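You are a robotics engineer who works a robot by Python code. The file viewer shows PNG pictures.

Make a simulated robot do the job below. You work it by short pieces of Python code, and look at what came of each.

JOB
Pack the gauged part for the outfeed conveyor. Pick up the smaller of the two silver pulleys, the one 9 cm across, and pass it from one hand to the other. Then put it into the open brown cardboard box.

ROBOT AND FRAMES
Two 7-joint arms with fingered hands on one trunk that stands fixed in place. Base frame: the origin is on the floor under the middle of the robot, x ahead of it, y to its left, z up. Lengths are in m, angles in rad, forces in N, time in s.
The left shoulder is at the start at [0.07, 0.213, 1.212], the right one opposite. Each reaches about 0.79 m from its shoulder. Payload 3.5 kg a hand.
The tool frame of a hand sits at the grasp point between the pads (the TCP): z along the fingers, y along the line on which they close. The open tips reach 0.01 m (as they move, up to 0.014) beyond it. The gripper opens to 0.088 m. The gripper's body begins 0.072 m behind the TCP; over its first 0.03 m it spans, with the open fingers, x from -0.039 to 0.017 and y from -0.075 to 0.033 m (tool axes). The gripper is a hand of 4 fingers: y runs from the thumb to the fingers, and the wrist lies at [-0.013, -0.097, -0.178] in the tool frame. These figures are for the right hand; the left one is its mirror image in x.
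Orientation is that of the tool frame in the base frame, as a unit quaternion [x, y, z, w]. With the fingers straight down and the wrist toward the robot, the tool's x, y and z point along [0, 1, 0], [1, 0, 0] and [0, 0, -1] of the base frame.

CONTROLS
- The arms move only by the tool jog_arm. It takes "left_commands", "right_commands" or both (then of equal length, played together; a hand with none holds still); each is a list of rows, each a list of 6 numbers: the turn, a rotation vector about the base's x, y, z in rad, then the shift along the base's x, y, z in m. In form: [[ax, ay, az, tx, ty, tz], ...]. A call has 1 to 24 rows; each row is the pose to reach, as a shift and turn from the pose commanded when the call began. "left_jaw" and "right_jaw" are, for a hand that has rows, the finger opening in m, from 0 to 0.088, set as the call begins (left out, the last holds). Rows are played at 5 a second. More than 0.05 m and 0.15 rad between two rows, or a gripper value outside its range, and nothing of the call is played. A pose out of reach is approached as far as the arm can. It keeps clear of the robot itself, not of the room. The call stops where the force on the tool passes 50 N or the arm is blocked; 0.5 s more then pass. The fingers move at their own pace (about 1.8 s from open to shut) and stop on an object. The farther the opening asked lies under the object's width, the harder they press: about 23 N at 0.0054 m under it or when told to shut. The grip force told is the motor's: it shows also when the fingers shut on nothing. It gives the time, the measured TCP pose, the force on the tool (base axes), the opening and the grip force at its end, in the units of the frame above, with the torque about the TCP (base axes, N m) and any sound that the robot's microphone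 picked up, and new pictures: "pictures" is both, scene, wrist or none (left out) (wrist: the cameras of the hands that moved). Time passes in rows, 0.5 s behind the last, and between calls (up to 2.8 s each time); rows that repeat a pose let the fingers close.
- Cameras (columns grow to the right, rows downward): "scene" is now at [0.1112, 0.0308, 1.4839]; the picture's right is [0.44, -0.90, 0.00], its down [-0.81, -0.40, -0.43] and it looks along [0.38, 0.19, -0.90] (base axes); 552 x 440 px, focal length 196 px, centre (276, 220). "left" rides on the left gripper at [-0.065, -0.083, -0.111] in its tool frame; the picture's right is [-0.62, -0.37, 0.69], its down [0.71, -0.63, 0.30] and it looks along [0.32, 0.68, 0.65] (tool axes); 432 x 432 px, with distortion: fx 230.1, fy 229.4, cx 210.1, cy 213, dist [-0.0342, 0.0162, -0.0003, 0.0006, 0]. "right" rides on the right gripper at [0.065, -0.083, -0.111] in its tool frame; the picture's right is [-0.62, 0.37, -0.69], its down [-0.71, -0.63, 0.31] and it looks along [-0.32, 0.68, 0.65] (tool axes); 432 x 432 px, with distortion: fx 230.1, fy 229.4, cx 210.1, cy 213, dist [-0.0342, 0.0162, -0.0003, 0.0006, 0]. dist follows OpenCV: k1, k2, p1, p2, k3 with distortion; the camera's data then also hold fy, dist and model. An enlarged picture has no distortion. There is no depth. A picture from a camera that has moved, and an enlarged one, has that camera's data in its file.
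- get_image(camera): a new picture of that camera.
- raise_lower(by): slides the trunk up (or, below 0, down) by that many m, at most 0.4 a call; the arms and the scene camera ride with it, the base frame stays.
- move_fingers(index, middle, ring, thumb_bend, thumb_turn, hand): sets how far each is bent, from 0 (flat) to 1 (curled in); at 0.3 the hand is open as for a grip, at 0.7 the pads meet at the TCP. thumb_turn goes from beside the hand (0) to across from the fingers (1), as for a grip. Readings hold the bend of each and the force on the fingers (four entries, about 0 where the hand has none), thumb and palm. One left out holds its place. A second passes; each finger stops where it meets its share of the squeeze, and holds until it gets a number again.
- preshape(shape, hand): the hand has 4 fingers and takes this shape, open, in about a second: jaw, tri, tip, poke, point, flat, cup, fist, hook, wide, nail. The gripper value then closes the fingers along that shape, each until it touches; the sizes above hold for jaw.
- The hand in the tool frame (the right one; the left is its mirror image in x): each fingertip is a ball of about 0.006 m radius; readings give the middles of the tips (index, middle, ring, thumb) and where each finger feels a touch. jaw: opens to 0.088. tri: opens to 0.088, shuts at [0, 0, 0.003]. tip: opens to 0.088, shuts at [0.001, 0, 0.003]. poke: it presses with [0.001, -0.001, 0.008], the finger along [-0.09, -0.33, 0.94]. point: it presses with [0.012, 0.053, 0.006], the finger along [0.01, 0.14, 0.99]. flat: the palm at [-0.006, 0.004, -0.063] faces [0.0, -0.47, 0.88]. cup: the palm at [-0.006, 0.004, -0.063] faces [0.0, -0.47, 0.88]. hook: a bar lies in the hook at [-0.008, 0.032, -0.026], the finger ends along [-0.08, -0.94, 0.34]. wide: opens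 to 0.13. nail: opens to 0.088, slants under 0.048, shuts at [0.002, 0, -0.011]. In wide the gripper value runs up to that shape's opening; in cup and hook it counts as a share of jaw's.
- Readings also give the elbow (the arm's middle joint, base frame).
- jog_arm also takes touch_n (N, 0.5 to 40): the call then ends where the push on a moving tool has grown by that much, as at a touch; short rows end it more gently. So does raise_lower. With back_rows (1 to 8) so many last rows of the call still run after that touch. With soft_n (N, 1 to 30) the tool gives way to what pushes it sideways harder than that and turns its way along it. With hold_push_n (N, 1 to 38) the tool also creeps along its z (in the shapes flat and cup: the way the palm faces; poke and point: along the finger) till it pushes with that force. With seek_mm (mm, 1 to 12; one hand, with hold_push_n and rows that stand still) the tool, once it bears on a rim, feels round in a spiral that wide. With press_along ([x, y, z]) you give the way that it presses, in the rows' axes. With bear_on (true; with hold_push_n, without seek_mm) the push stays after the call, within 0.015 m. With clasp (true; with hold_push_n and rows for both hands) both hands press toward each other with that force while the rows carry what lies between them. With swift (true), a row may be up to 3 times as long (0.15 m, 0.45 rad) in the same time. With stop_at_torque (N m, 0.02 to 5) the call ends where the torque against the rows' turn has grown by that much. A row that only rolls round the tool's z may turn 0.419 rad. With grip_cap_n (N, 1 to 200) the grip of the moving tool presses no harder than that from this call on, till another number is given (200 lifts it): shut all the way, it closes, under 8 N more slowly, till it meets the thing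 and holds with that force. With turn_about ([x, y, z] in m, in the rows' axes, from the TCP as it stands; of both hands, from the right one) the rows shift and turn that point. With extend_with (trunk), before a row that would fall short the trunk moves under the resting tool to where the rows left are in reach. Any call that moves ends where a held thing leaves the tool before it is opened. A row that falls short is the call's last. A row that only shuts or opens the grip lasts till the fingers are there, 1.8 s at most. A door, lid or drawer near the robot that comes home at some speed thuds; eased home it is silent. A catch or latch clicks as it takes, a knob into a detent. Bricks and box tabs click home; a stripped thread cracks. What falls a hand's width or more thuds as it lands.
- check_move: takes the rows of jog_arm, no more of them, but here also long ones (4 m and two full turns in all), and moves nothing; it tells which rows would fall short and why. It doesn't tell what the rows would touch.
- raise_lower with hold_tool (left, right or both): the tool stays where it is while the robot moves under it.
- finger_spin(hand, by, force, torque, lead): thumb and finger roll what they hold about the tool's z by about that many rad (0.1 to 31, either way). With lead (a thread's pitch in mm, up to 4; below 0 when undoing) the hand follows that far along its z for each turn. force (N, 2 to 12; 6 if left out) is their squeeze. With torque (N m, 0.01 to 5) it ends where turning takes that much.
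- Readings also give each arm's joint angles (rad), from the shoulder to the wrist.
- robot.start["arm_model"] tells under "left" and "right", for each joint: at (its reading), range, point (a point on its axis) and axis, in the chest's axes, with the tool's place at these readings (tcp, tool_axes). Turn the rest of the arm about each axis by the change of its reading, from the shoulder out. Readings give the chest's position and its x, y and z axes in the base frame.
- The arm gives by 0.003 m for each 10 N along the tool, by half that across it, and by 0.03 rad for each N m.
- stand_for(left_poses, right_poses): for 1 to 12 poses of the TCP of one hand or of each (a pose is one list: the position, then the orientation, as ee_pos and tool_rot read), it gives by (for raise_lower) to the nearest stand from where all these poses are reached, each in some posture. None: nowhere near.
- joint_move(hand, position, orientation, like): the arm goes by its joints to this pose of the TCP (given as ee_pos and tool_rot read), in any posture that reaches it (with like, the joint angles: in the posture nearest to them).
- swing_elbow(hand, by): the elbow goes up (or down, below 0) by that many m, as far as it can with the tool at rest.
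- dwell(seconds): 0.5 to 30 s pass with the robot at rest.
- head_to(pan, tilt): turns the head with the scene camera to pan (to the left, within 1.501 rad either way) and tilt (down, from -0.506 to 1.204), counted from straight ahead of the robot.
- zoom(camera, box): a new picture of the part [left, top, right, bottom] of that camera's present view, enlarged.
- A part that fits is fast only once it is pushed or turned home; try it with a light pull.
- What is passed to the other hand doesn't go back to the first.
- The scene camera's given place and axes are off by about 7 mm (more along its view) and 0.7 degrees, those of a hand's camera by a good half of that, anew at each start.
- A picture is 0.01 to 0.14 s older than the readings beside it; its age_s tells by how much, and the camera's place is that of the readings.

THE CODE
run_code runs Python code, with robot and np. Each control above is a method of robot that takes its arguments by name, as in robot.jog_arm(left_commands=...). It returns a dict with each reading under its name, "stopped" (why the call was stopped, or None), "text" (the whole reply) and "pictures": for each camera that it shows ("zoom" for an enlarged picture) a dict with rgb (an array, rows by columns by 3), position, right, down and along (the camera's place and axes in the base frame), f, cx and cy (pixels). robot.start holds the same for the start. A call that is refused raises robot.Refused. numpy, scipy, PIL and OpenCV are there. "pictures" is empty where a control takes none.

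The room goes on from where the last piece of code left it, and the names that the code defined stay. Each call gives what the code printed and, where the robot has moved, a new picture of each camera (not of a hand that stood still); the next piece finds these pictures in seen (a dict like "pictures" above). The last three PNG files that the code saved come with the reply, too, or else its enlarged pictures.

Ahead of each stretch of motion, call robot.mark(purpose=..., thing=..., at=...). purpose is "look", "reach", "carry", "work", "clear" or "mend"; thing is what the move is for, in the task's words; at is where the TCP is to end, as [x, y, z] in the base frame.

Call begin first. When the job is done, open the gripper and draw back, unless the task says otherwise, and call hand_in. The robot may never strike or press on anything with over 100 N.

Request:
begin()

```text
The code runs in /workdir/runs/start0.
t: 0.0
left_ee_pos: [0.402, 0.4133, 1.3837]
left_tool_rot: [0.707, 0.707, -0.001, 0.0]
left_force: [-0.2, -0.6, -0.6]
left_wrist_torque: [0.02, -0.01, 0.03]
left_width: 0.0875
left_grip_force: 0.2
left_shape: jaw
left_bend: [0.3, 0.3, 0.3, 0.3, 0.97]
left_finger forces: [0.0, 0.0, 0.0, 0.0, 0.1, 0.1]
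left_fingertips: [[-0.0047, 0.0489, 0.0026], [0.0085, 0.05, 0.0029], [0.0231, 0.0498, 0.0001], [-0.0001, -0.0501, 0.0006]]
left_joint angles: [2.964, 0.056, -1.134, 1.248, -1.4, -0.852, 0.365]
left_elbow: [0.1332, 0.2557, 1.5017]
right_ee_pos: [0.4683, 0.0108, 1.3469]
right_tool_rot: [0.707, 0.707, -0.001, 0.0]
right_force: [-0.1, -0.6, 0.0]
right_wrist_torque: [0.0, -0.01, -0.01]
right_width: 0.0877
right_grip_force: 0.1
right_shape: jaw
right_bend: [0.3, 0.3, 0.3, 0.3, 0.97]
right_finger forces: [0.0, 0.0, 0.0, 0.1, 0.0, 0.0]
right_fingertips: [[0.0051, 0.0494, 0.0015], [-0.0094, 0.0503, 0.0033], [-0.0223, 0.05, -0.0003], [0.0005, -0.0505, 0.0007]]
right_joint angles: [2.829, -0.077, 1.028, 1.227, 1.23, -0.766, -0.304]
right_elbow: [0.1724, -0.1669, 1.4842]
trunk travel left (down, up): [-0.775, 0.065]
chest position: [0.0016, 0.0022, 1.2107]
chest axes: [[1.0, 0.0, -0.0021], [0.0, 1.0, -0.0013], [0.0021, 0.0013, 1.0]]
head pan, tilt: [0.461, 1.126]
at 0 s; pictures: scene, right, left
```

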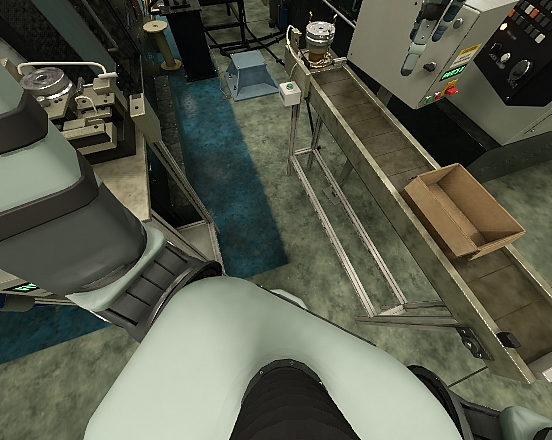

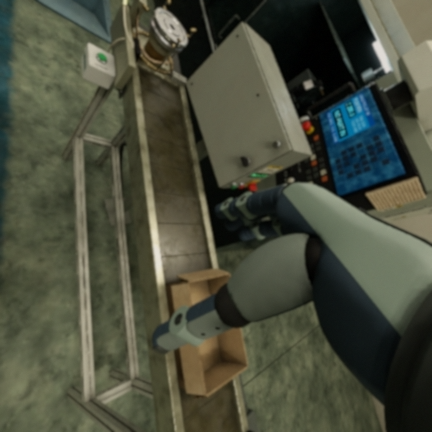

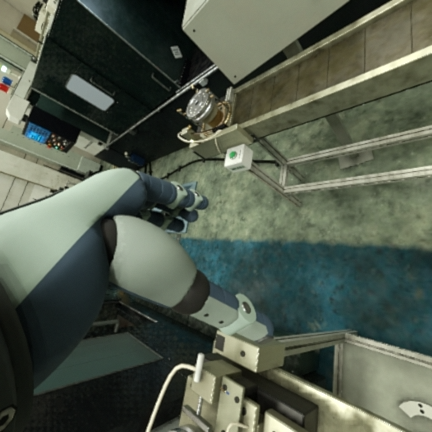

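```python
import json, cv2
from PIL import Image
s=robot.start
print(s.keys())
print(s['arm_model'])
for k,p in s['pictures'].items():
    print(k,{a:b for a,b in p.items() if a!='rgb'})
    Image.fromarray(p['rgb']).resize((p['rgb'].shape[1]*2,p['rgb'].shape[0]*2),Image.LANCZOS).save(f'start_{k}.png')
```

```text
dict_keys(['stopped', 'text', 't', 'left_ee_pos', 'left_tool_rot', 'left_force', 'left_wrist_torque', 'left_width', 'left_grip_force', 'left_shape', 'left_bend', 'left_finger forces', 'left_fingertips', 'left_joint angles', 'left_elbow', 'right_ee_pos', 'right_tool_rot', 'right_force', 'right_wrist_torque', 'right_width', 'right_grip_force', 'right_shape', 'right_bend', 'right_finger forces', 'right_fingertips', 'right_joint angles', 'right_elbow', 'trunk travel left (down, up)', 'chest position', 'chest axes', 'head pan, tilt', 'pictures', 'arm_model'])
{'left': {'at': [2.96357, 0.05568, -1.13411, 1.24721, -1.40028, -0.85137, 0.3639], 'range': [[-1.15192, 2.96706], [-0.40143, 2.56563], [-2.56563, 2.56563], [0.03491, 2.51327], [-1.46608, 1.46608], [-2.00713, 2.00713], [-3.00197, 3.00197]], 'point': [[0.0674, 0.1438, 0.0005], [0.0674, 0.2113, 0.0006], [0.0829, 0.2161, 0.0876], [0.1308, 0.2535, 0.2871], [0.2298, 0.4406, 0.3588], [0.2991, 0.4213, 0.3515], [0.3323, 0.4213, 0.3077]], 'axis': [[0.0, -1.0, -0.0013], [-0.9846, -0.0002, 0.1751], [-0.1748, -0.0544, -0.9831], [-0.8963, 0.4221, 0.136], [0.0361, -0.2363, 0.971], [-0.2836, -0.9341, -0.2167], [-0.6044, -0.0014, 0.7967]], 'slides': [False, False, False, False, False, False, False], 'tcp': [0.3965, 0.409, 0.174], 'tool_axes': [[0.0, 1.0, 0.0018], [1.0, 0.0, 0.0032], [0.0032, 0.0018, -1.0]]}, 'right': {'at': [2.82831, -0.07627, 1.02817, 1.22679, 1.22993, -0.76655, -0.30439], 'range': [[-1.15192, 2.96706], [-0.40143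, 2.56563], [-2.56563, 2.56563], [0.03491, 2.51327], [-1.46608, 1.46608], [-2.00713, 2.00713], [-3.00197, 3.00197]], 'point': [[0.0674, -0.147, 0.0001], [0.0674, -0.2145, 0.0], [0.0945, -0.2079, 0.0841], [0.1711, -0.1677, 0.2738], [0.296, 0.0098, 0.3271], [0.3656, -0.0052, 0.3145], [0.3989, -0.0051, 0.2706]], 'axis': [[0.0, -1.0, -0.0013], [0.952, 0.0004, -0.3061], [0.3052, 0.075, 0.9493], [-0.8273, 0.5145, 0.2254], [-0.1283, 0.2175, -0.9676], [-0.2389, -0.9537, -0.1827], [0.6043, 0.0013, -0.7967]], 'slides': [False, False, False, False, False, False, False], 'tcp': [0.4631, 0.0077, 0.137], 'tool_axes': [[0.0, 1.0, 0.0017], [1.0, -0.0001, 0.0032], [0.0032, 0.0017, -1.0]]}}
scene {'position': array([0.1112, 0.0308, 1.4839]), 'right': array([ 4.447e-01, -8.957e-01,  3.000e-04]), 'down': array([-0.8094, -0.402 , -0.4281]), 'along': array([ 0.3835,  0.1902, -0.9037]), 'f': 196.5, 'cx': 276.0, 'cy': 220.0, 'age_s': 0.052}
right {'position': array([0.3861, 0.0771, 1.4579]), 'right': array([ 0.3678, -0.6193,  0.6936]), 'down': array([-0.6305, -0.7143, -0.3036]), 'along': array([ 0.6835, -0.3258, -0.6533]), 'f': 230.1, 'cx': 210.1, 'cy': 213.0, 'fy': 229.4, 'dist': array([-0.0342,  0.0162, -0.0003,  0.0006,  0.    ]), 'model': 'radial', 'age_s': 0.048}
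left {'position': array([0.3197, 0.3483, 1.4943]), 'right': array([-0.3695, -0.6203, -0.6918]), 'down': array([-0.631 ,  0.7141, -0.3031]), 'along': array([ 0.6821,  0.3246, -0.6553]), 'f': 230.1, 'cx': 210.1, 'cy': 213.0, 'fy': 229.4, 'dist': array([-0.0342,  0.0162, -0.0003,  0.0006,  0.    ]), 'model': 'radial', 'age_s': 0.036}
at 0 s; pictures: start_scene.png, start_right.png, start_left.png
```

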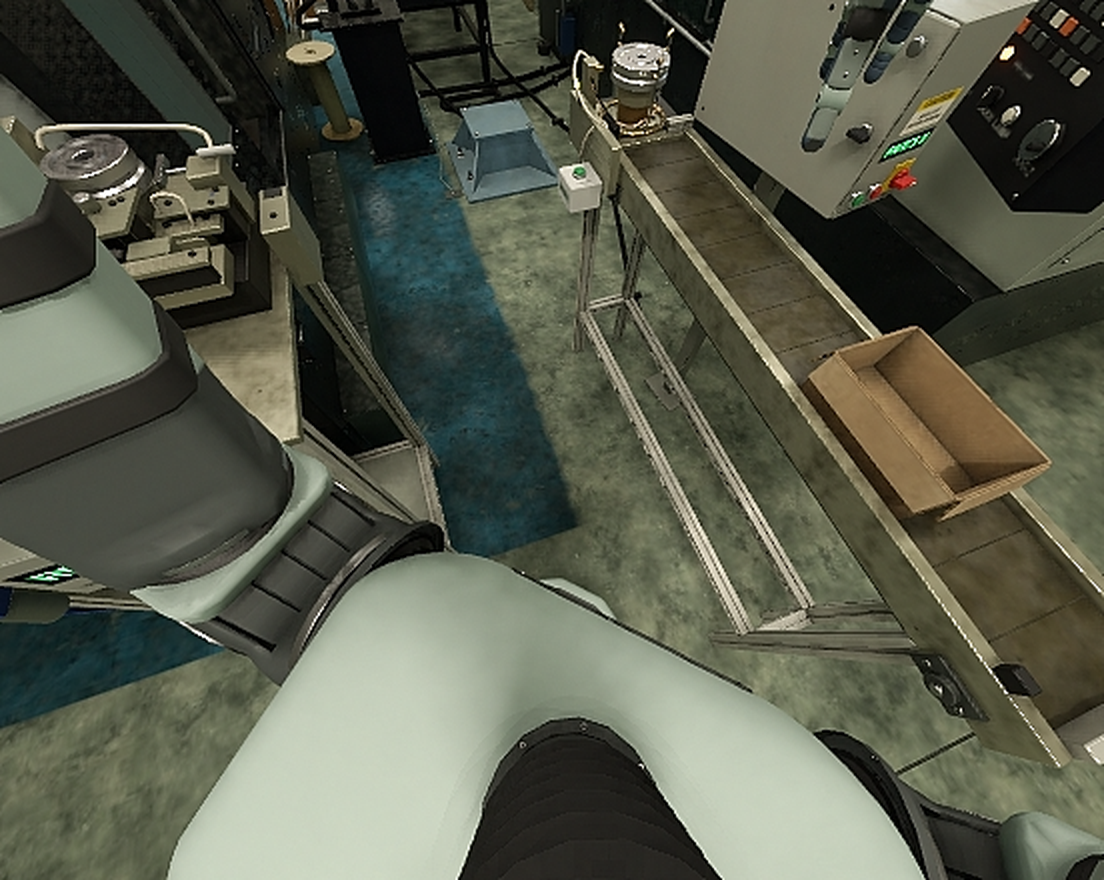

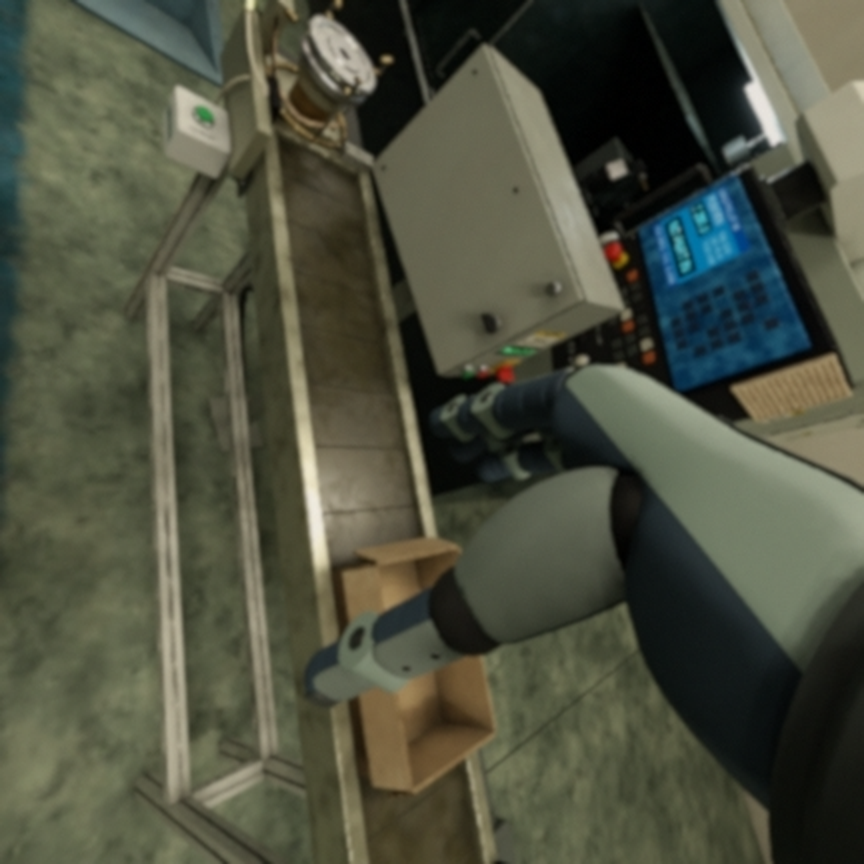

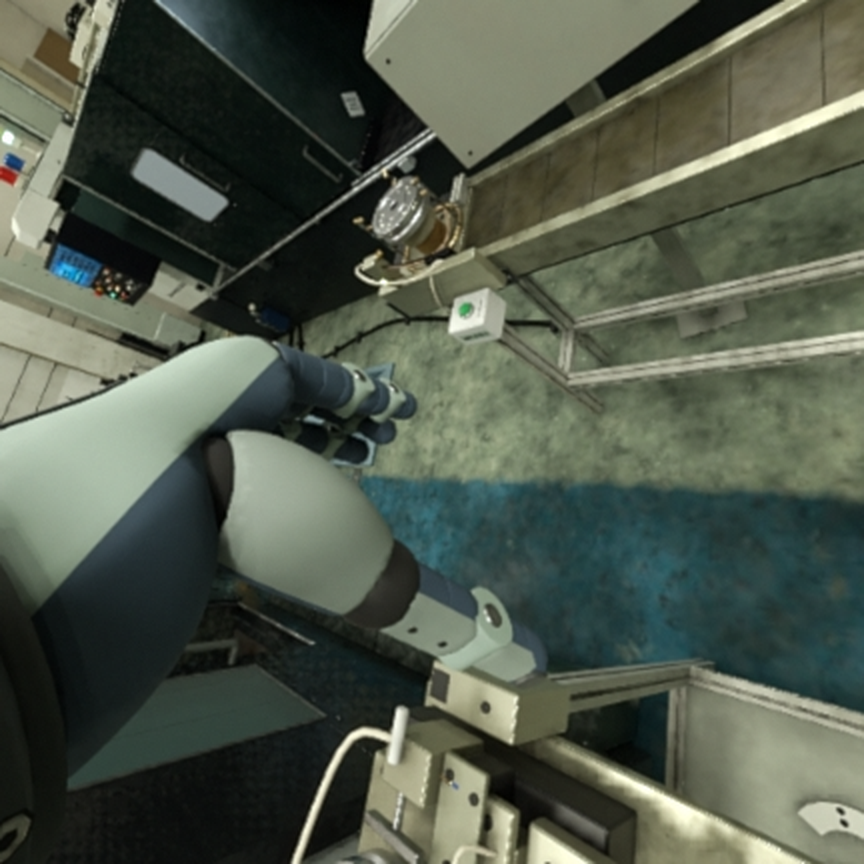

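```python
z1=robot.zoom(camera='scene',box=[0,35,140,147])
z2=robot.zoom(camera='scene',box=[270,0,370,80])
z3=robot.zoom(camera='scene',box=[385,145,545,273])
for z in (z1,z2,z3):
    p=z['pictures']['zoom']; print({a:b for a,b in p.items() if a!='rgb'}, p['rgb'].shape)
```

```text
{'position': array([0.1112, 0.0308, 1.4839]), 'right': array([ 4.447e-01, -8.957e-01,  3.000e-04]), 'down': array([-0.8094, -0.402 , -0.4281]), 'along': array([ 0.3835,  0.1902, -0.9037]), 'f': 772.0, 'cx': 1084.3, 'cy': 726.8, 'age_s': 0.052} (440, 552, 3)
{'position': array([0.1112, 0.0308, 1.4839]), 'right': array([ 4.447e-01, -8.957e-01,  3.000e-04]), 'down': array([-0.8094, -0.402 , -0.4281]), 'along': array([ 0.3835,  0.1902, -0.9037]), 'f': 1080.7, 'cx': 34.0, 'cy': 1210.0, 'age_s': 0.052} (440, 552, 3)
{'position': array([0.1112, 0.0308, 1.4839]), 'right': array([ 4.447e-01, -8.957e-01,  3.000e-04]), 'down': array([-0.8094, -0.402 , -0.4281]), 'along': array([ 0.3835,  0.1902, -0.9037]), 'f': 675.5, 'cx': -373.7, 'cy': 257.8, 'age_s': 0.052} (440, 552, 3)
at 0 s; pictures: 002_zoom.png, 003_zoom.png, 004_zoom.png
```

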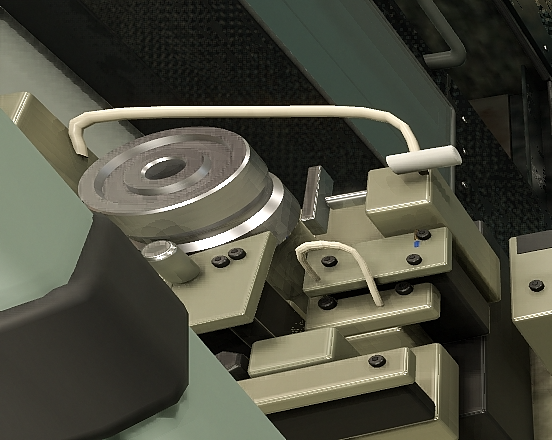

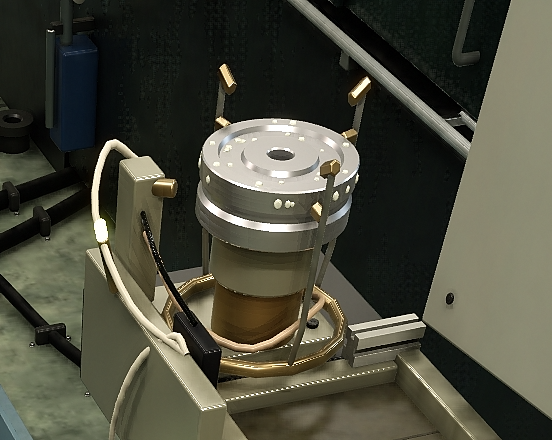

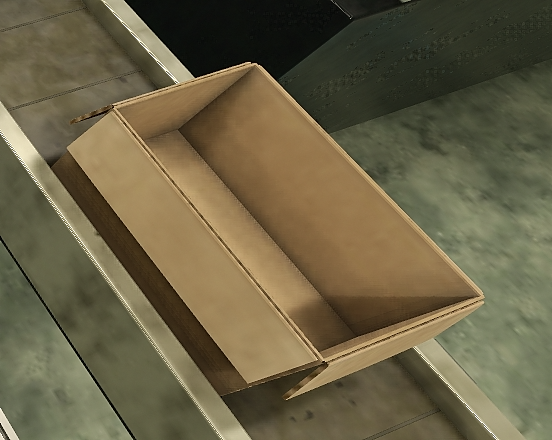

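```python
Z={}
Z['sA']=z1['pictures']['zoom'];Z['sB']=z2['pictures']['zoom'];Z['sBox']=z3['pictures']['zoom']
Z['lB']=robot.zoom(camera='left',box=[165,70,245,150])['pictures']['zoom']
Z['rB']=robot.zoom(camera='right',box=[125,0,205,80])['pictures']['zoom']
Z['lA']=robot.zoom(camera='left',box=[130,312,250,432])['pictures']['zoom']
for k in ('lB','rB','lA'):
    p=Z[k];print(k,{a:b for a,b in p.items() if a!='rgb'}, p['rgb'].shape)
```

```text
lB {'position': array([0.3197, 0.3483, 1.4943]), 'right': array([-0.3695, -0.6203, -0.6918]), 'down': array([-0.631 ,  0.7141, -0.3031]), 'along': array([ 0.6821,  0.3246, -0.6553]), 'f': 1215.9, 'cx': 243.7, 'cy': 766.7, 'age_s': 0.036} (432, 432, 3)
rB {'position': array([0.3861, 0.0771, 1.4579]), 'right': array([ 0.3678, -0.6193,  0.6936]), 'down': array([-0.6305, -0.7143, -0.3036]), 'along': array([ 0.6835, -0.3258, -0.6533]), 'f': 1200.0, 'cx': 455.6, 'cy': 1134.1, 'age_s': 0.048} (432, 432, 3)
lA {'position': array([0.3197, 0.3483, 1.4943]), 'right': array([-0.3695, -0.6203, -0.6918]), 'down': array([-0.631 ,  0.7141, -0.3031]), 'along': array([ 0.6821,  0.3246, -0.6553]), 'f': 801.3, 'cx': 287.8, 'cy': -348.2, 'age_s': 0.036} (432, 432, 3)
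at 0 s; pictures: 005_zoom.png, 006_zoom.png, 007_zoom.png
```

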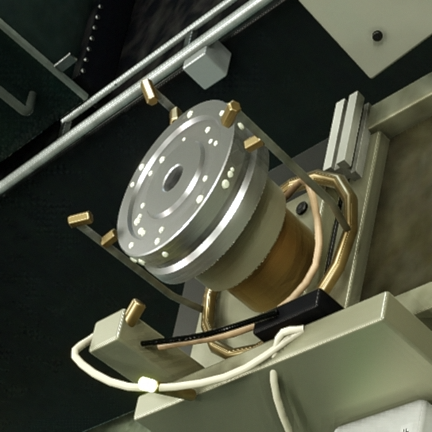

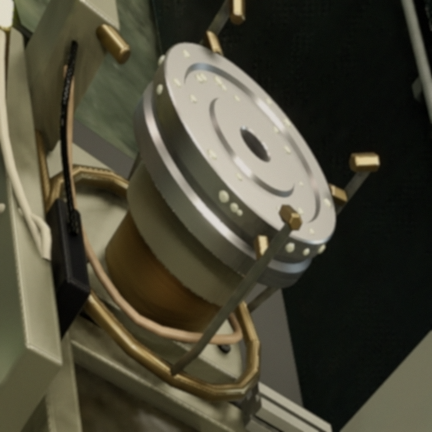

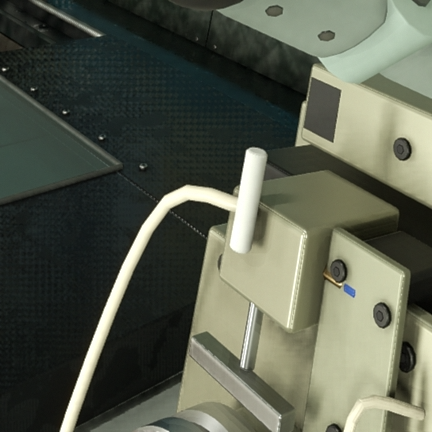

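```python
def ray(p,u,v):
    if 'dist' in p and p.get('dist') is not None:
        K=np.array([[p['f'],0,p['cx']],[0,p.get('fy',p['f']),p['cy']],[0,0,1]])
        x,y=cv2.undistortPoints(np.array([[[u,v]]],float),K,np.array(p['dist'],float))[0,0]
    else:
        x=(u-p['cx'])/p['f'];y=(v-p['cy'])/p['f']
    d=np.array(p['along'])+x*np.array(p['right'])+y*np.array(p['down'])
    return np.array(p['position']),d/np.linalg.norm(d)
def tri(obs):
    A=np.zeros((3,3));b=np.zeros(3);R=[]
    for p,u,v in obs:
        o,d=ray(p,u,v);M=np.eye(3)-np.outer(d,d);A+=M;b+=M@o;R.append((o,M))
    X=np.linalg.solve(A,b)
    return X,[round(float(np.linalg.norm(M@(X-o))),4) for o,M in R]
def onz(p,u,v,z):
    o,d=ray(p,u,v);return o+d*(z-o[2])/d[2]
def proj(p,X):
    X=np.atleast_2d(X)-np.array(p['position'])
    c=np.stack([X@np.array(p['right']),X@np.array(p['down']),X@np.array(p['along'])],1)
    x=c[:,0]/c[:,2];y=c[:,1]/c[:,2]
    if 'dist' in p and p.get('dist') is not None:
        k1,k2,p1,p2,k3=p['dist'];r2=x*x+y*y;f=1+k1*r2+k2*r2*r2+k3*r2**3
        x,y=x*f+2*p1*x*y+p2*(r2+2*x*x),y*f+p1*(r2+2*y*y)+2*p2*x*y
    return np.stack([p['cx']+p['f']*x,p['cy']+p.get('fy',p['f'])*y],1)
np.set_printoptions(precision=4,suppress=True)
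B,e=tri([(Z['sB'],281,154),(Z['lB'],172,178),(Z['rB'],255,144)]);print('B',B,e)
a=onz(Z['sB'],201,154,B[2]);b=onz(Z['sB'],360,160,B[2]);print(a,b,np.linalg.norm(a-b))
# white cylinder on the left fixture
print(tri([(Z['sA'],457,156),(Z['lA'],256,154)]))
print(tri([(Z['sA'],390,164),(Z['lA'],240,248)]))
print('screws',tri([(Z['sA'],423,235),(Z['lA'],338,271)]),tri([(Z['sA'],414,259),(Z['lA'],382,314)]),tri([(Z['sA'],536,286),(Z['lA'],402,148)]))
for z in (1.05,1.1,1.15,1.2):
    c=onz(Z['sA'],164,168,z);a=onz(Z['sA'],79,195,z);b=onz(Z['sA'],249,148,z);print(z,c,np.linalg.norm(a-b))
```

```text
B [1.2649 0.3649 1.0533] [0.0102, 0.0035, 0.0068]
[1.2141 0.4253 1.0533] [1.2626 0.305  1.0533] 0.12964243987367055
(array([0.4333, 0.6559, 1.1806]), [0.0026, 0.0026])
(array([0.4043, 0.6819, 1.1832]), [0.0032, 0.0032])
screws (array([0.379 , 0.651 , 1.1597]), [0.0029, 0.0029]) (array([0.3572, 0.6347, 1.1609]), [0.0028, 0.0028]) (array([0.4146, 0.6279, 1.1093]), [0.0034, 0.0034])
1.05 [0.432  1.1619 1.05  ] 0.1432000173440098
1.1 [0.395  1.0316 1.1   ] 0.1266985173043683
1.15 [0.358  0.9012 1.15  ] 0.11019701726472673
1.2 [0.3211 0.7709 1.2   ] 0.0936955172250851
at 0 s; pictures: none, as the robot has not moved
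```

```python
Z['sA2']=robot.zoom(camera='scene',box=[0,45,92,118])['pictures']['zoom']
Image.fromarray(Z['sA2']['rgb']).resize((1104,880),Image.LANCZOS).save('a2.png')
Z['lA2']=robot.zoom(camera='left',box=[140,352,220,432])['pictures']['zoom']
Image.fromarray(Z['lA2']['rgb']).resize((864,864),Image.LANCZOS).save('la2.png')
Z['rBox']=robot.zoom(camera='right',box=[135,260,275,400])['pictures']['zoom']
Image.fromarray(Z['rBox']['rgb']).resize((864,864),Image.LANCZOS).save('rbox.png')
```

```text
at 0 s; pictures: a2.png, la2.png, rbox.png
```

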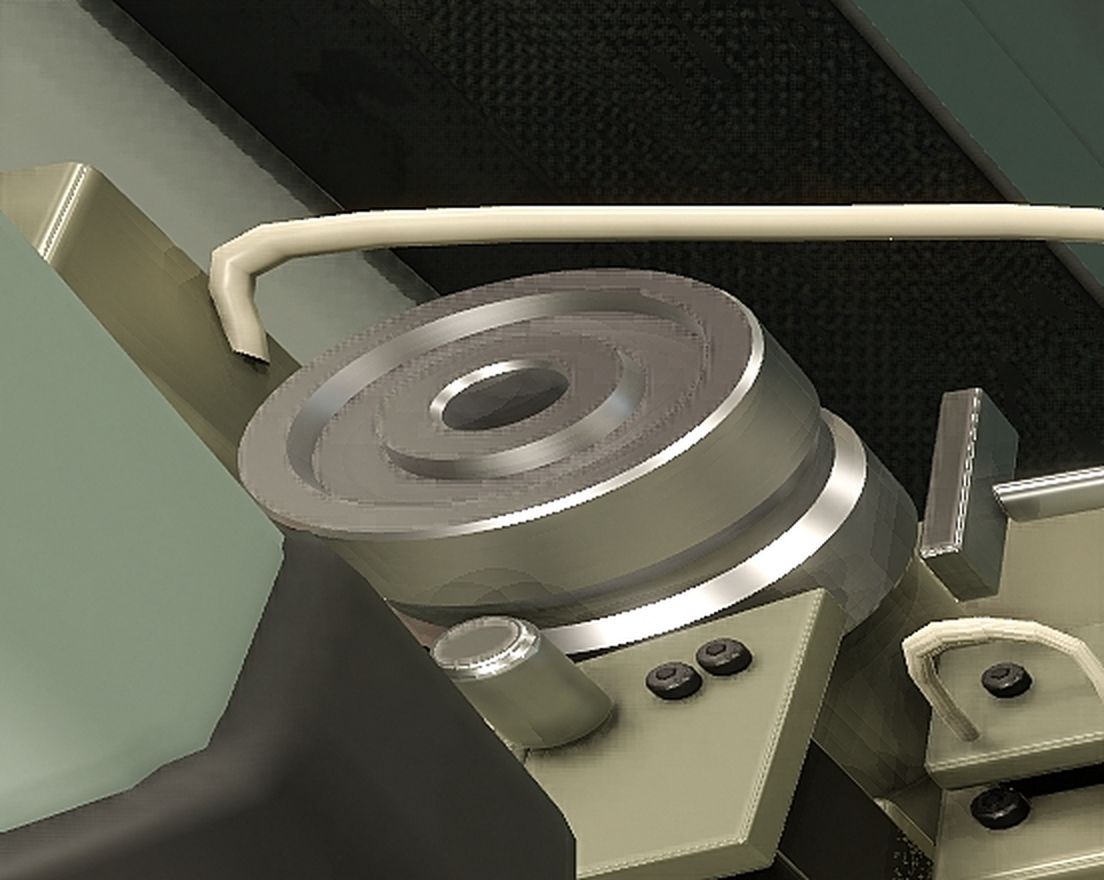

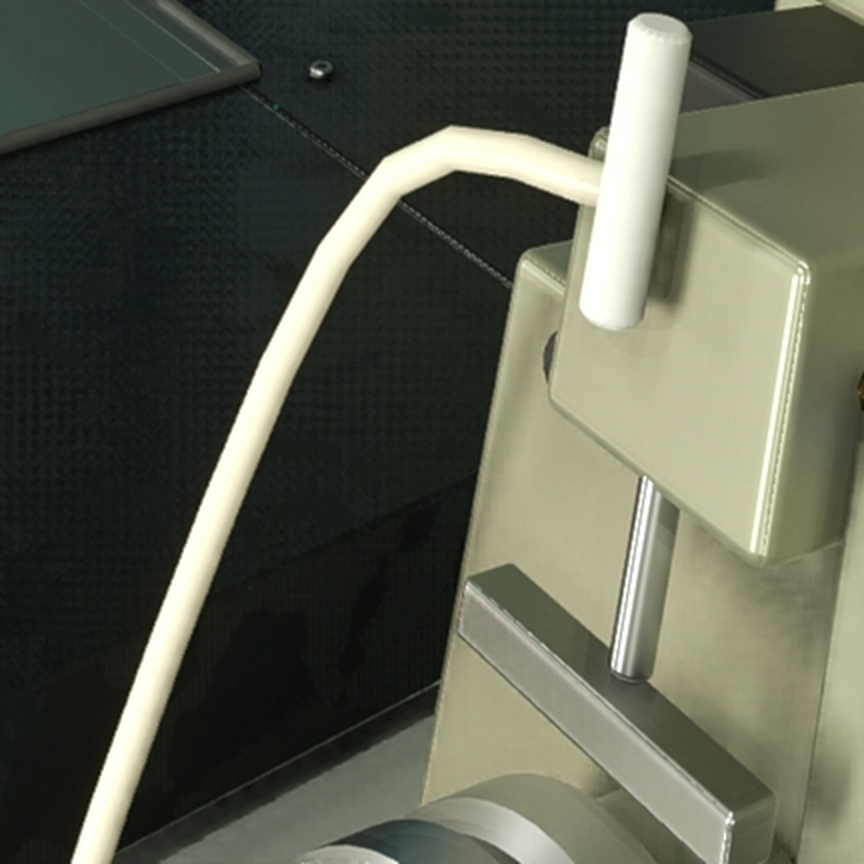

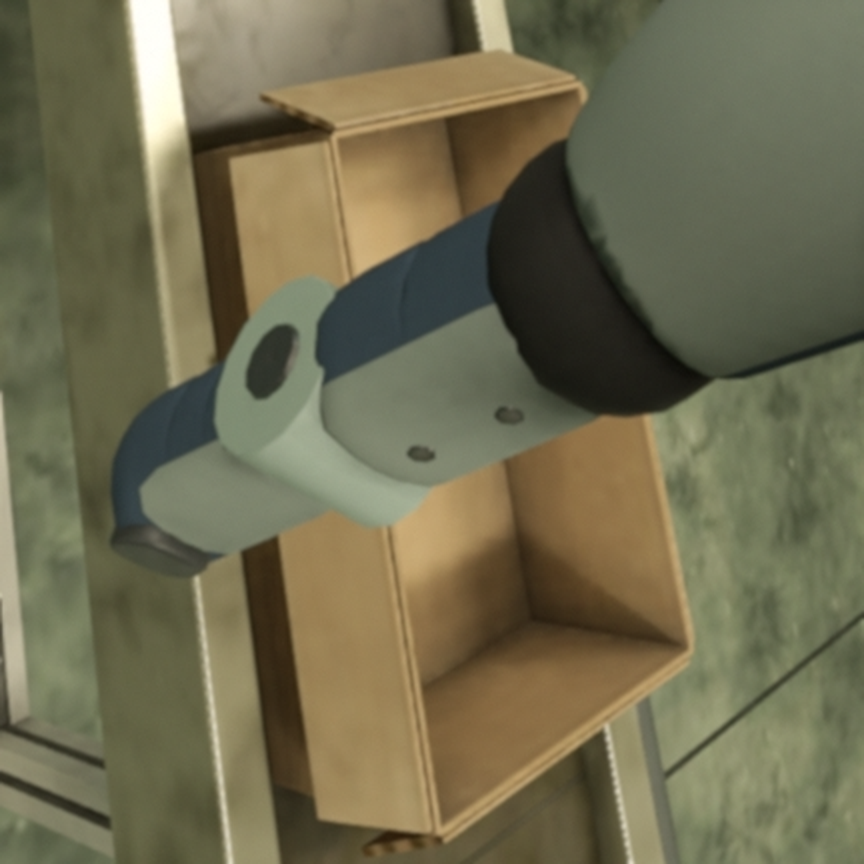

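```python
box={}
for n,a,b in [('nl',(116,108),(333,133)),('fl',(254,64),(582,88)),('fr',(483,298),(690,652)),('nr',(324,362),(440,838)),('frb',(357,335),(531,620)),('flapnl',(68,150),(231,157)),('flapnr',(249,383),(318,820))]:
    X,e=tri([(Z['sBox'],*a),(Z['rBox'],b[0]/2,b[1]/2)]);box[n]=X;print(n,X,e)
print(np.linalg.norm(box['nl']-box['fl']),np.linalg.norm(box['nr']-box['fr']),np.linalg.norm(box['nl']-box['nr']),np.linalg.norm(box['fl']-box['fr']))
# probe bar
print('bar',tri([(Z['sA2'],977/2,390/2),(Z['lA2'],470/2,580/2)]),tri([(Z['sA2'],958/2,552/2),(Z['lA2'],733/2,815/2)]))
print('rod',tri([(Z['sA2'],1000/2,505/2),(Z['lA2'],630/2,672/2)]))
# rim of the pulley in the scene zoom
rim=np.array([(238,462),(250,420),(300,375),(380,325),(470,292),(560,272),(640,270),(710,284),(752,315),(762,350),(745,392),(690,440),(600,488),(500,524),(400,538),(310,532),(256,504)])/2
from scipy.optimize import least_squares
def fitc(p,pts,z):
    P=np.array([onz(p,u,v,z) for u,v in pts])[:,:2]
    r=least_squares(lambda q:np.linalg.norm(P-q[:2],axis=1)-q[2],[*P.mean(0),0.045]);return r.x,np.abs(r.fun).max()
for z in (1.19,1.2,1.205,1.21,1.22): print(z,fitc(Z['sA2'],rim,z))
```

```text
nl [ 0.6448 -0.1938  0.9984] [0.0024, 0.0024]
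fl [ 0.7453 -0.2967  1.0076] [0.0053, 0.0053]
fr [ 0.5773 -0.4727  1.0049] [0.0024, 0.0024]
nr [ 0.4678 -0.3659  1.0041] [0.0018, 0.0018]
frb [ 0.578  -0.4691  0.9109] [0.0029, 0.0029]
flapnl [ 0.6353 -0.1875  0.9413] [0.0029, 0.0029]
flapnr [ 0.4592 -0.3538  0.9535] [0.0012, 0.0012]
0.14413076500428582 0.1529828605680992 0.2468915501060332 0.2433137296523447
bar (array([0.3886, 0.7377, 1.1755]), [0.0034, 0.0034]) (array([0.3459, 0.6942, 1.1757]), [0.003, 0.003])
rod (array([0.3676, 0.7157, 1.1681]), [0.0033, 0.0033])
1.19 (array([0.328 , 0.7954, 0.0481]), np.float64(0.0014790465547369208))
1.2 (array([0.3207, 0.7694, 0.0465]), np.float64(0.0014287217313522019))
1.205 (array([0.317 , 0.7564, 0.0456]), np.float64(0.001403559319724558))
1.21 (array([0.3133, 0.7434, 0.0448]), np.float64(0.0013783969082506106))
1.22 (array([0.3059, 0.7174, 0.0432]), np.float64(0.0013280720850460184))
at 0 s; pictures: none, as the robot has not moved
```

```python
robot.mark(purpose='look',thing='the smaller silver pulley',at=[0.402,0.413,1.384])
r=robot.head_to(pan=0.95,tilt=0.5)
S1=r['pictures']['scene'];print({a:b for a,b in S1.items() if a!='rgb'})
Image.fromarray(S1['rgb']).resize((1104,880),Image.LANCZOS).save('s1.png')
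print(proj(S1,[0.319,0.763,1.203]))
```

```text
{'position': array([0.1104, 0.0818, 1.5366]), 'right': array([ 0.8129, -0.5824, -0.001 ]), 'down': array([-0.281 , -0.3908, -0.8765]), 'along': array([ 0.5101,  0.7128, -0.4813]), 'f': 196.5, 'cx': 276.0, 'cy': 220.0, 'age_s': 0.035}
[[216.7711 211.5321]]
at 1 s; pictures: scene, s1.png
```

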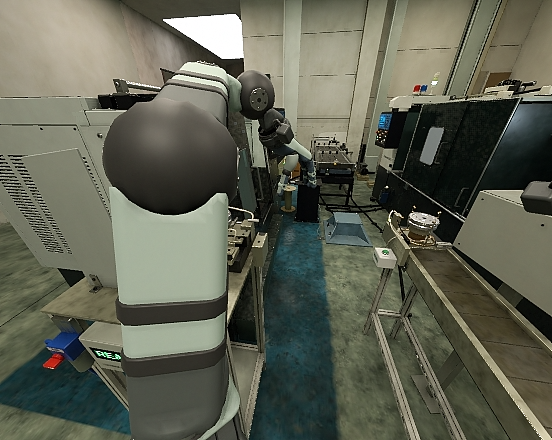

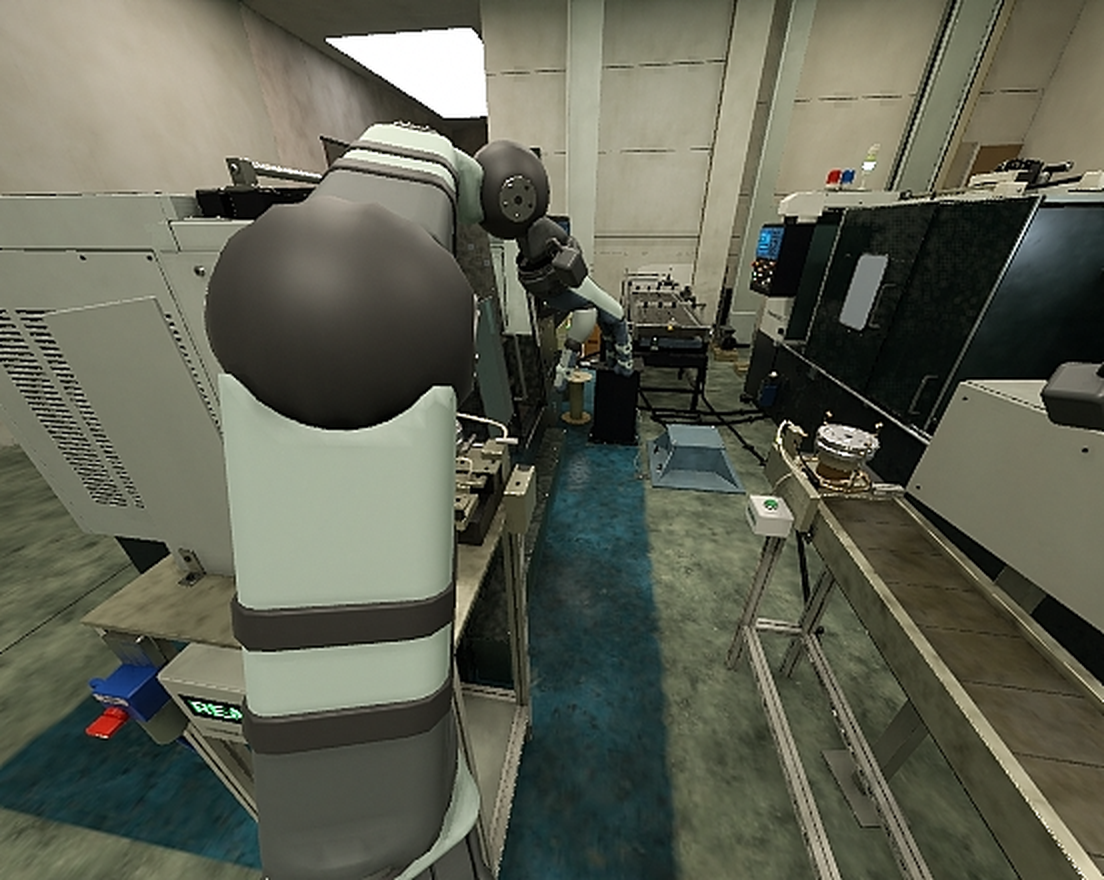

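```python
from scipy.spatial.transform import Rotation as Rot, Slerp
AM=robot.start['arm_model']
last=r
def chest(rd=None):
    rd=rd or last
    return np.array(rd['chest position']),np.array(rd['chest axes']).T
def fk(h,q,rd=None):
    m=AM[h];R=np.eye(3);t=np.zeros(3);pts=[]
    for i in range(7):
        p=np.array(m['point'][i]);a=np.array(m['axis'][i]);a=a/np.linalg.norm(a)
        pts.append(R@p+t)
        Ri=Rot.from_rotvec(a*(q[i]-m['at'][i])).as_matrix()
        t=R@(p-Ri@p)+t;R=R@Ri
    c,C=chest(rd)
    P=C@(R@np.array(m['tcp'])+t)+c
    T=C@R@np.array(m['tool_axes']).T
    return P,T,[C@p+c for p in pts]
for h in ('left','right'):
    P,T,pts=fk(h,last[h+'_joint angles']);print(P,last[h+'_ee_pos'],pts[3],last[h+'_elbow'])
def mk(y,z):
    z=np.array(z,float);z/=np.linalg.norm(z);y=np.array(y,float);y-=z*(y@z);y/=np.linalg.norm(y)
    return np.stack([np.cross(y,z),y,z],1)
def ik(h,P,T,q0,w=0.02,dz=0):
    rg=np.array(AM[h]['range']);q0=np.clip(q0,rg[:,0]+1e-3,rg[:,1]-1e-3)
    def f(q):
        p,t,_=fk(h,q)
        return np.r_[(p+[0,0,dz]-P)*10,Rot.from_matrix(t@T.T).as_rotvec()*2,w*(q-q0)]
    s=least_squares(f,q0,bounds=(rg[:,0],rg[:,1]))
    return s.x,np.linalg.norm(s.fun[:3])/10,np.linalg.norm(s.fun[3:6])/2
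def rows_to(h,P,T,n=None,rd=None,step=0.045,astep=0.13):
    rd=rd or last
    p0=np.array(rd[h+'_ee_pos']);R0=Rot.from_quat(rd[h+'_tool_rot'])
    rv=(Rot.from_matrix(T)*R0.inv()).as_rotvec();d=np.array(P)-p0
    n=n or int(max(1,np.ceil(np.linalg.norm(d)/step),np.ceil(np.linalg.norm(rv)/astep)))
    return [list(map(float,np.r_[rv*k/n,d*k/n])) for k in range(1,n+1)]
for yaw in (0,30,45,65,90,110,135):
    T=mk([np.cos(np.radians(yaw)),np.sin(np.radians(yaw)),0],[0,0,-1])
    out=[]
    q=np.array(last['left_joint angles'])
    for z in (1.32,1.185):
        q,e1,e2=ik('left',np.array([0.319,0.763,z]),T,q)
        print(yaw,z,q,round(e1,4),round(e2,3),fk('left',q)[2][3])
    rw=rows_to('left',[0.319,0.763,1.32],T);rw.append(list(np.array(rw[-1])+[0,0,0,0,0,-0.135]))
    print(robot.check_move(left_commands=rw)['text'])
```

```text
[0.3989 0.4107 1.384 ] [0.4021, 0.4128, 1.3839] [0.133  0.2561 1.4972] [0.136, 0.2565, 1.4974]
[0.4647 0.0103 1.3465] [0.468, 0.0109, 1.3469] [ 0.1731 -0.1644  1.4843] [0.1761, -0.1646, 1.4858]
0 1.32 [ 2.8409  0.9958 -0.5461  0.1981 -0.0053 -1.5521 -1.0969] 0.0292 0.145 [0.1365 0.4692 1.3448]
0 1.185 [ 2.6157  1.1795 -0.3718  0.1986 -0.0012 -1.4958 -1.2092] 0.0051 0.026 [0.144  0.4902 1.2863]
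left hand would fall short: row 4, 5, 6, 7, 8, 9, 10 (row 4: joint 1, 5 at its end (1 is at the shoulder); short by 0.042 m and 0.0 rad; the last pose is in reach with the trunk moved by 0.05 m; with extend_with the robot looks for a place from which the rows are in reach)
left fingertips at the last pose, as now bent (base frame): [[0.367, 0.756, 1.183], [0.368, 0.77, 1.182], [0.368, 0.784, 1.185], [0.268, 0.761, 1.184]]
30 1.32 [ 2.7826  0.9415 -0.6919  0.2026 -0.0174 -1.4164 -0.6266] 0.0082 0.041 [0.1457 0.4629 1.3517]
30 1.185 [ 2.9671  1.0422 -0.3426  0.6091  0.8625 -0.8693 -1.461 ] 0.0002 0.001 [0.1203 0.4732 1.3444]
left hand would fall short: row 9 (row 9: the arm is stretched; short by 0.021 m and 0.035 rad; another posture of the arm reaches the last pose; with extend_with the robot looks for a place from which the rows are in reach)
left fingertips at the last pose, as now bent (base frame): [[0.363, 0.782, 1.183], [0.357, 0.794, 1.182], [0.35, 0.806, 1.185], [0.275, 0.736, 1.184]]
45 1.32 [ 2.763   0.8974 -0.8325  0.2423 -0.115  -1.3539 -0.2887] 0.0011 0.005 [0.149  0.4575 1.3591]
45 1.185 [ 2.9514  0.7721 -1.0447  1.0249 -0.1268 -0.7521 -0.3512] 0.0 0.0 [0.12   0.4372 1.3986]
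every row is in reach
left fingertips at the last pose, as now bent (base frame): [[0.356, 0.793, 1.183], [0.347, 0.803, 1.182], [0.337, 0.813, 1.185], [0.282, 0.726, 1.184]]
65 1.32 [ 2.7596  0.768  -1.1557  0.4286 -0.4224 -1.1983  0.333 ] 0.0002 0.001 [0.1521 0.4375 1.3864]
65 1.185 [ 2.6807  0.6205 -1.2604  1.091  -0.3957 -0.6245  0.2654] 0.0 0.0 [0.1766 0.4074 1.4076]
every row is in reach
left fingertips at the last pose, as now bent (base frame): [[0.343, 0.804, 1.183], [0.331, 0.811, 1.182], [0.318, 0.816, 1.185], [0.297, 0.716, 1.184]]
90 1.32 [ 2.6091  0.7099 -1.2339  0.4064 -0.2981 -1.282   0.6745] 0.0002 0.001 [0.1819 0.4265 1.3835]
90 1.185 [ 2.5053  0.539  -1.2618  1.0784 -0.2633 -0.7251  0.6807] 0.0 0.0 [0.2182 0.3886 1.3979]
every row is in reach
left fingertips at the last pose, as now bent (base frame): [[0.323, 0.81, 1.183], [0.309, 0.811, 1.182], [0.295, 0.811, 1.185], [0.318, 0.711, 1.184]]
110 1.32 [ 2.4434  0.7601 -1.2035  0.2058 -0.0131 -1.4904  0.7661] 0.005 0.025 [0.2025 0.4363 1.3537]
110 1.185 [ 2.4154  0.56   -1.1428  0.947   0.0313 -0.9512  0.8291] 0.0 0.0 [0.2347 0.3925 1.3793]
left hand would fall short: row 15 (row 15: the arm is stretched; short by 0.009 m and 0.052 rad; another posture of the arm reaches the last pose; with extend_with the robot looks for a place from which the rows are in reach)
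left fingertips at the last pose, as now bent (base frame): [[0.306, 0.809, 1.183], [0.292, 0.805, 1.182], [0.279, 0.801, 1.185], [0.335, 0.714, 1.184]]
135 1.32 [ 2.3646  0.7405 -1.2889  0.1984 -0.0018 -1.6308  1.1422] 0.0208 0.104 [0.2143 0.433  1.3471]
135 1.185 [ 2.2014  0.717  -1.1346  0.5045  0.0268 -1.4076  1.228 ] 0.0 0.0 [0.242  0.4271 1.3219]
left hand would fall short: row 18, 19, 20 (row 18: the arm is stretched; short by 0.021 m and 0.122 rad; another posture of the arm reaches the last pose; with extend_with the robot looks for a place from which the rows are in reach)
left fingertips at the last pose, as now bent (base frame): [[0.287, 0.8, 1.183], [0.276, 0.79, 1.182], [0.266, 0.781, 1.185], [0.353, 0.726, 1.184]]
at 1 s; pictures: scene
```

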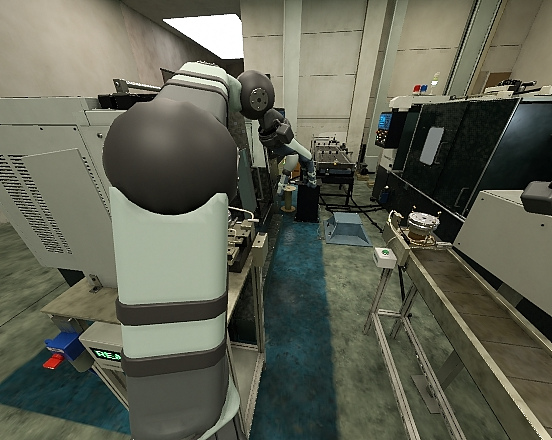

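```python
def show(r,h):
    print(h,'pos',r[h+'_ee_pos'],'rot',r[h+'_tool_rot'],'F',r[h+'_force'],'M',r[h+'_wrist_torque'],'w',r[h+'_width'],'grip',r[h+'_grip_force'],'\n  q',r[h+'_joint angles'],'elbow',r[h+'_elbow'],'ff',r[h+'_finger forces'],'\n  tips',r[h+'_fingertips'],'stopped',r['stopped'],'t',r['t'],'chest',r['chest position'])
def yawT(d): return mk([np.cos(np.radians(d)),np.sin(np.radians(d)),0],[0,0,-1])
robot.mark(purpose='reach',thing='the smaller silver pulley',at=[0.32,0.66,1.335])
last=robot.preshape(shape='wide',hand='left');show(last,'left')
rw=rows_to('left',[0.32,0.66,1.335],yawT(75))
print(robot.check_move(left_commands=rw)['text'])
last=robot.jog_arm(left_commands=rw,pictures='both');show(last,'left')
L1=last['pictures']['left']
Image.fromarray(L1['rgb']).resize((864,864),Image.LANCZOS).save('l1.png')
```

```text
left pos [0.4021, 0.4129, 1.3839] rot [0.707, 0.707, -0.001, 0.0] F [-0.1, -0.1, 0.7] M [0.0, -0.01, -0.01] w 0.1268 grip 0.0 
  q [2.964, 0.058, -1.131, 1.244, -1.401, -0.853, 0.367] elbow [0.136, 0.2565, 1.4974] ff [0.0, 0.0, 0.1, 0.0, 0.0, 0.0] 
  tips [[-0.0051, 0.0691, -0.0105], [0.0087, 0.0683, -0.0096], [0.0228, 0.0685, -0.012], [0.0009, -0.0697, -0.0119]] stopped None t 2.3 chest [0.0016, 0.0023, 1.2107]
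every row is in reach
left fingertips at the last pose, as now bent (base frame): [[0.342, 0.724, 1.345], [0.328, 0.727, 1.344], [0.314, 0.731, 1.347], [0.301, 0.591, 1.347]]
left pos [0.3177, 0.6603, 1.3347] rot [0.13, 0.992, 0.0, -0.001] F [0.6, 0.6, 0.0] M [0.02, 0.02, 0.02] w 0.1292 grip 0.0 
  q [2.723, 0.215, -1.497, 1.176, -0.709, -0.88, 0.698] elbow [0.1879, 0.3037, 1.4706] ff [0.0, 0.0, 0.0, 0.0, 0.0, 0.0] 
  tips [[-0.0062, 0.0709, -0.0118], [0.0087, 0.071, -0.0111], [0.0231, 0.0713, -0.0138], [-0.0006, -0.0706, -0.0131]] stopped None t 5.9 chest [0.0015, 0.0026, 1.2107]
at 6 s; pictures: scene, left, l1.png
```

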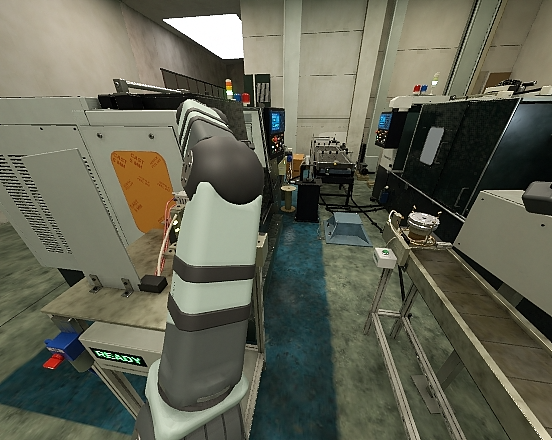

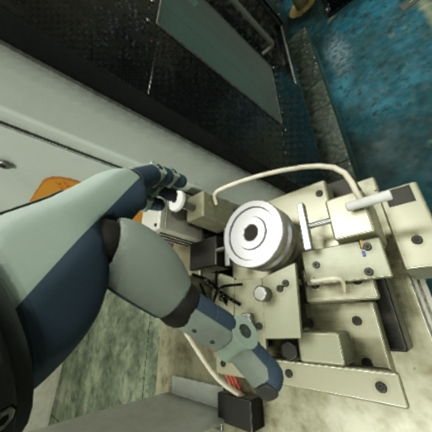

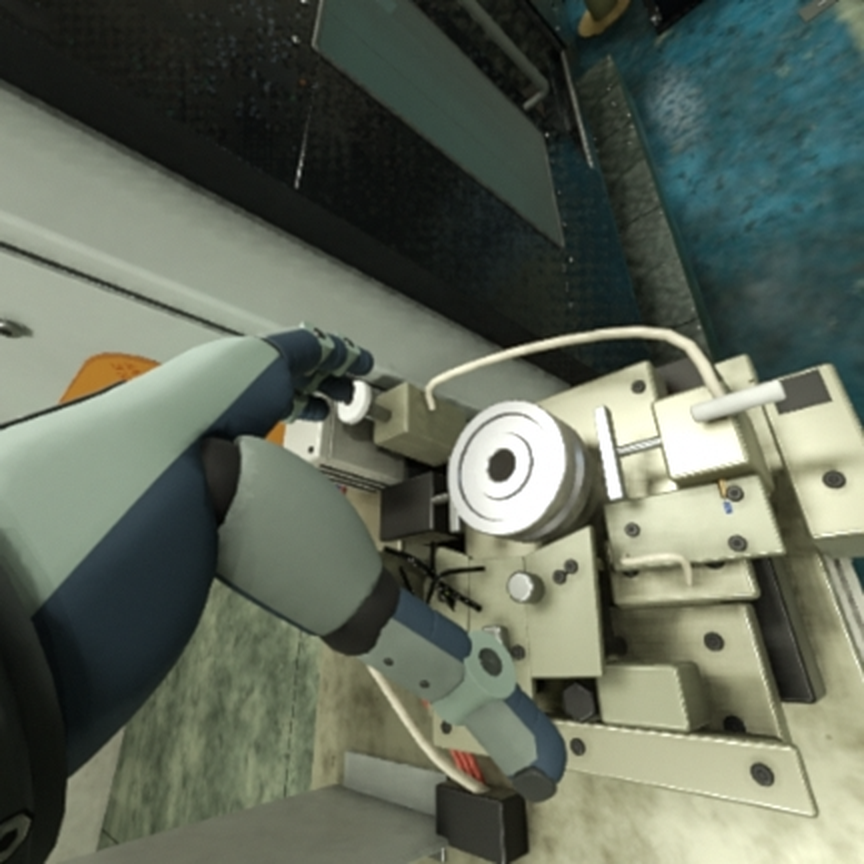

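```python
Z['l1z']=robot.zoom(camera='left',box=[195,160,335,300])['pictures']['zoom']
Image.fromarray(Z['l1z']['rgb']).resize((1080,1080),Image.LANCZOS).save('l1z.png')
Z['l1zz']=robot.zoom(camera='left',box=[218,192,306,280])['pictures']['zoom']
Image.fromarray(Z['l1zz']['rgb']).resize((864,864),Image.LANCZOS).save('l1zz.png')
Z['s1z']=robot.zoom(camera='scene',box=[120,160,260,300])['pictures']['zoom']
Image.fromarray(Z['s1z']['rgb']).save('s1z.png')
```

```text
at 6 s; pictures: l1z.png, l1zz.png, s1z.png
```

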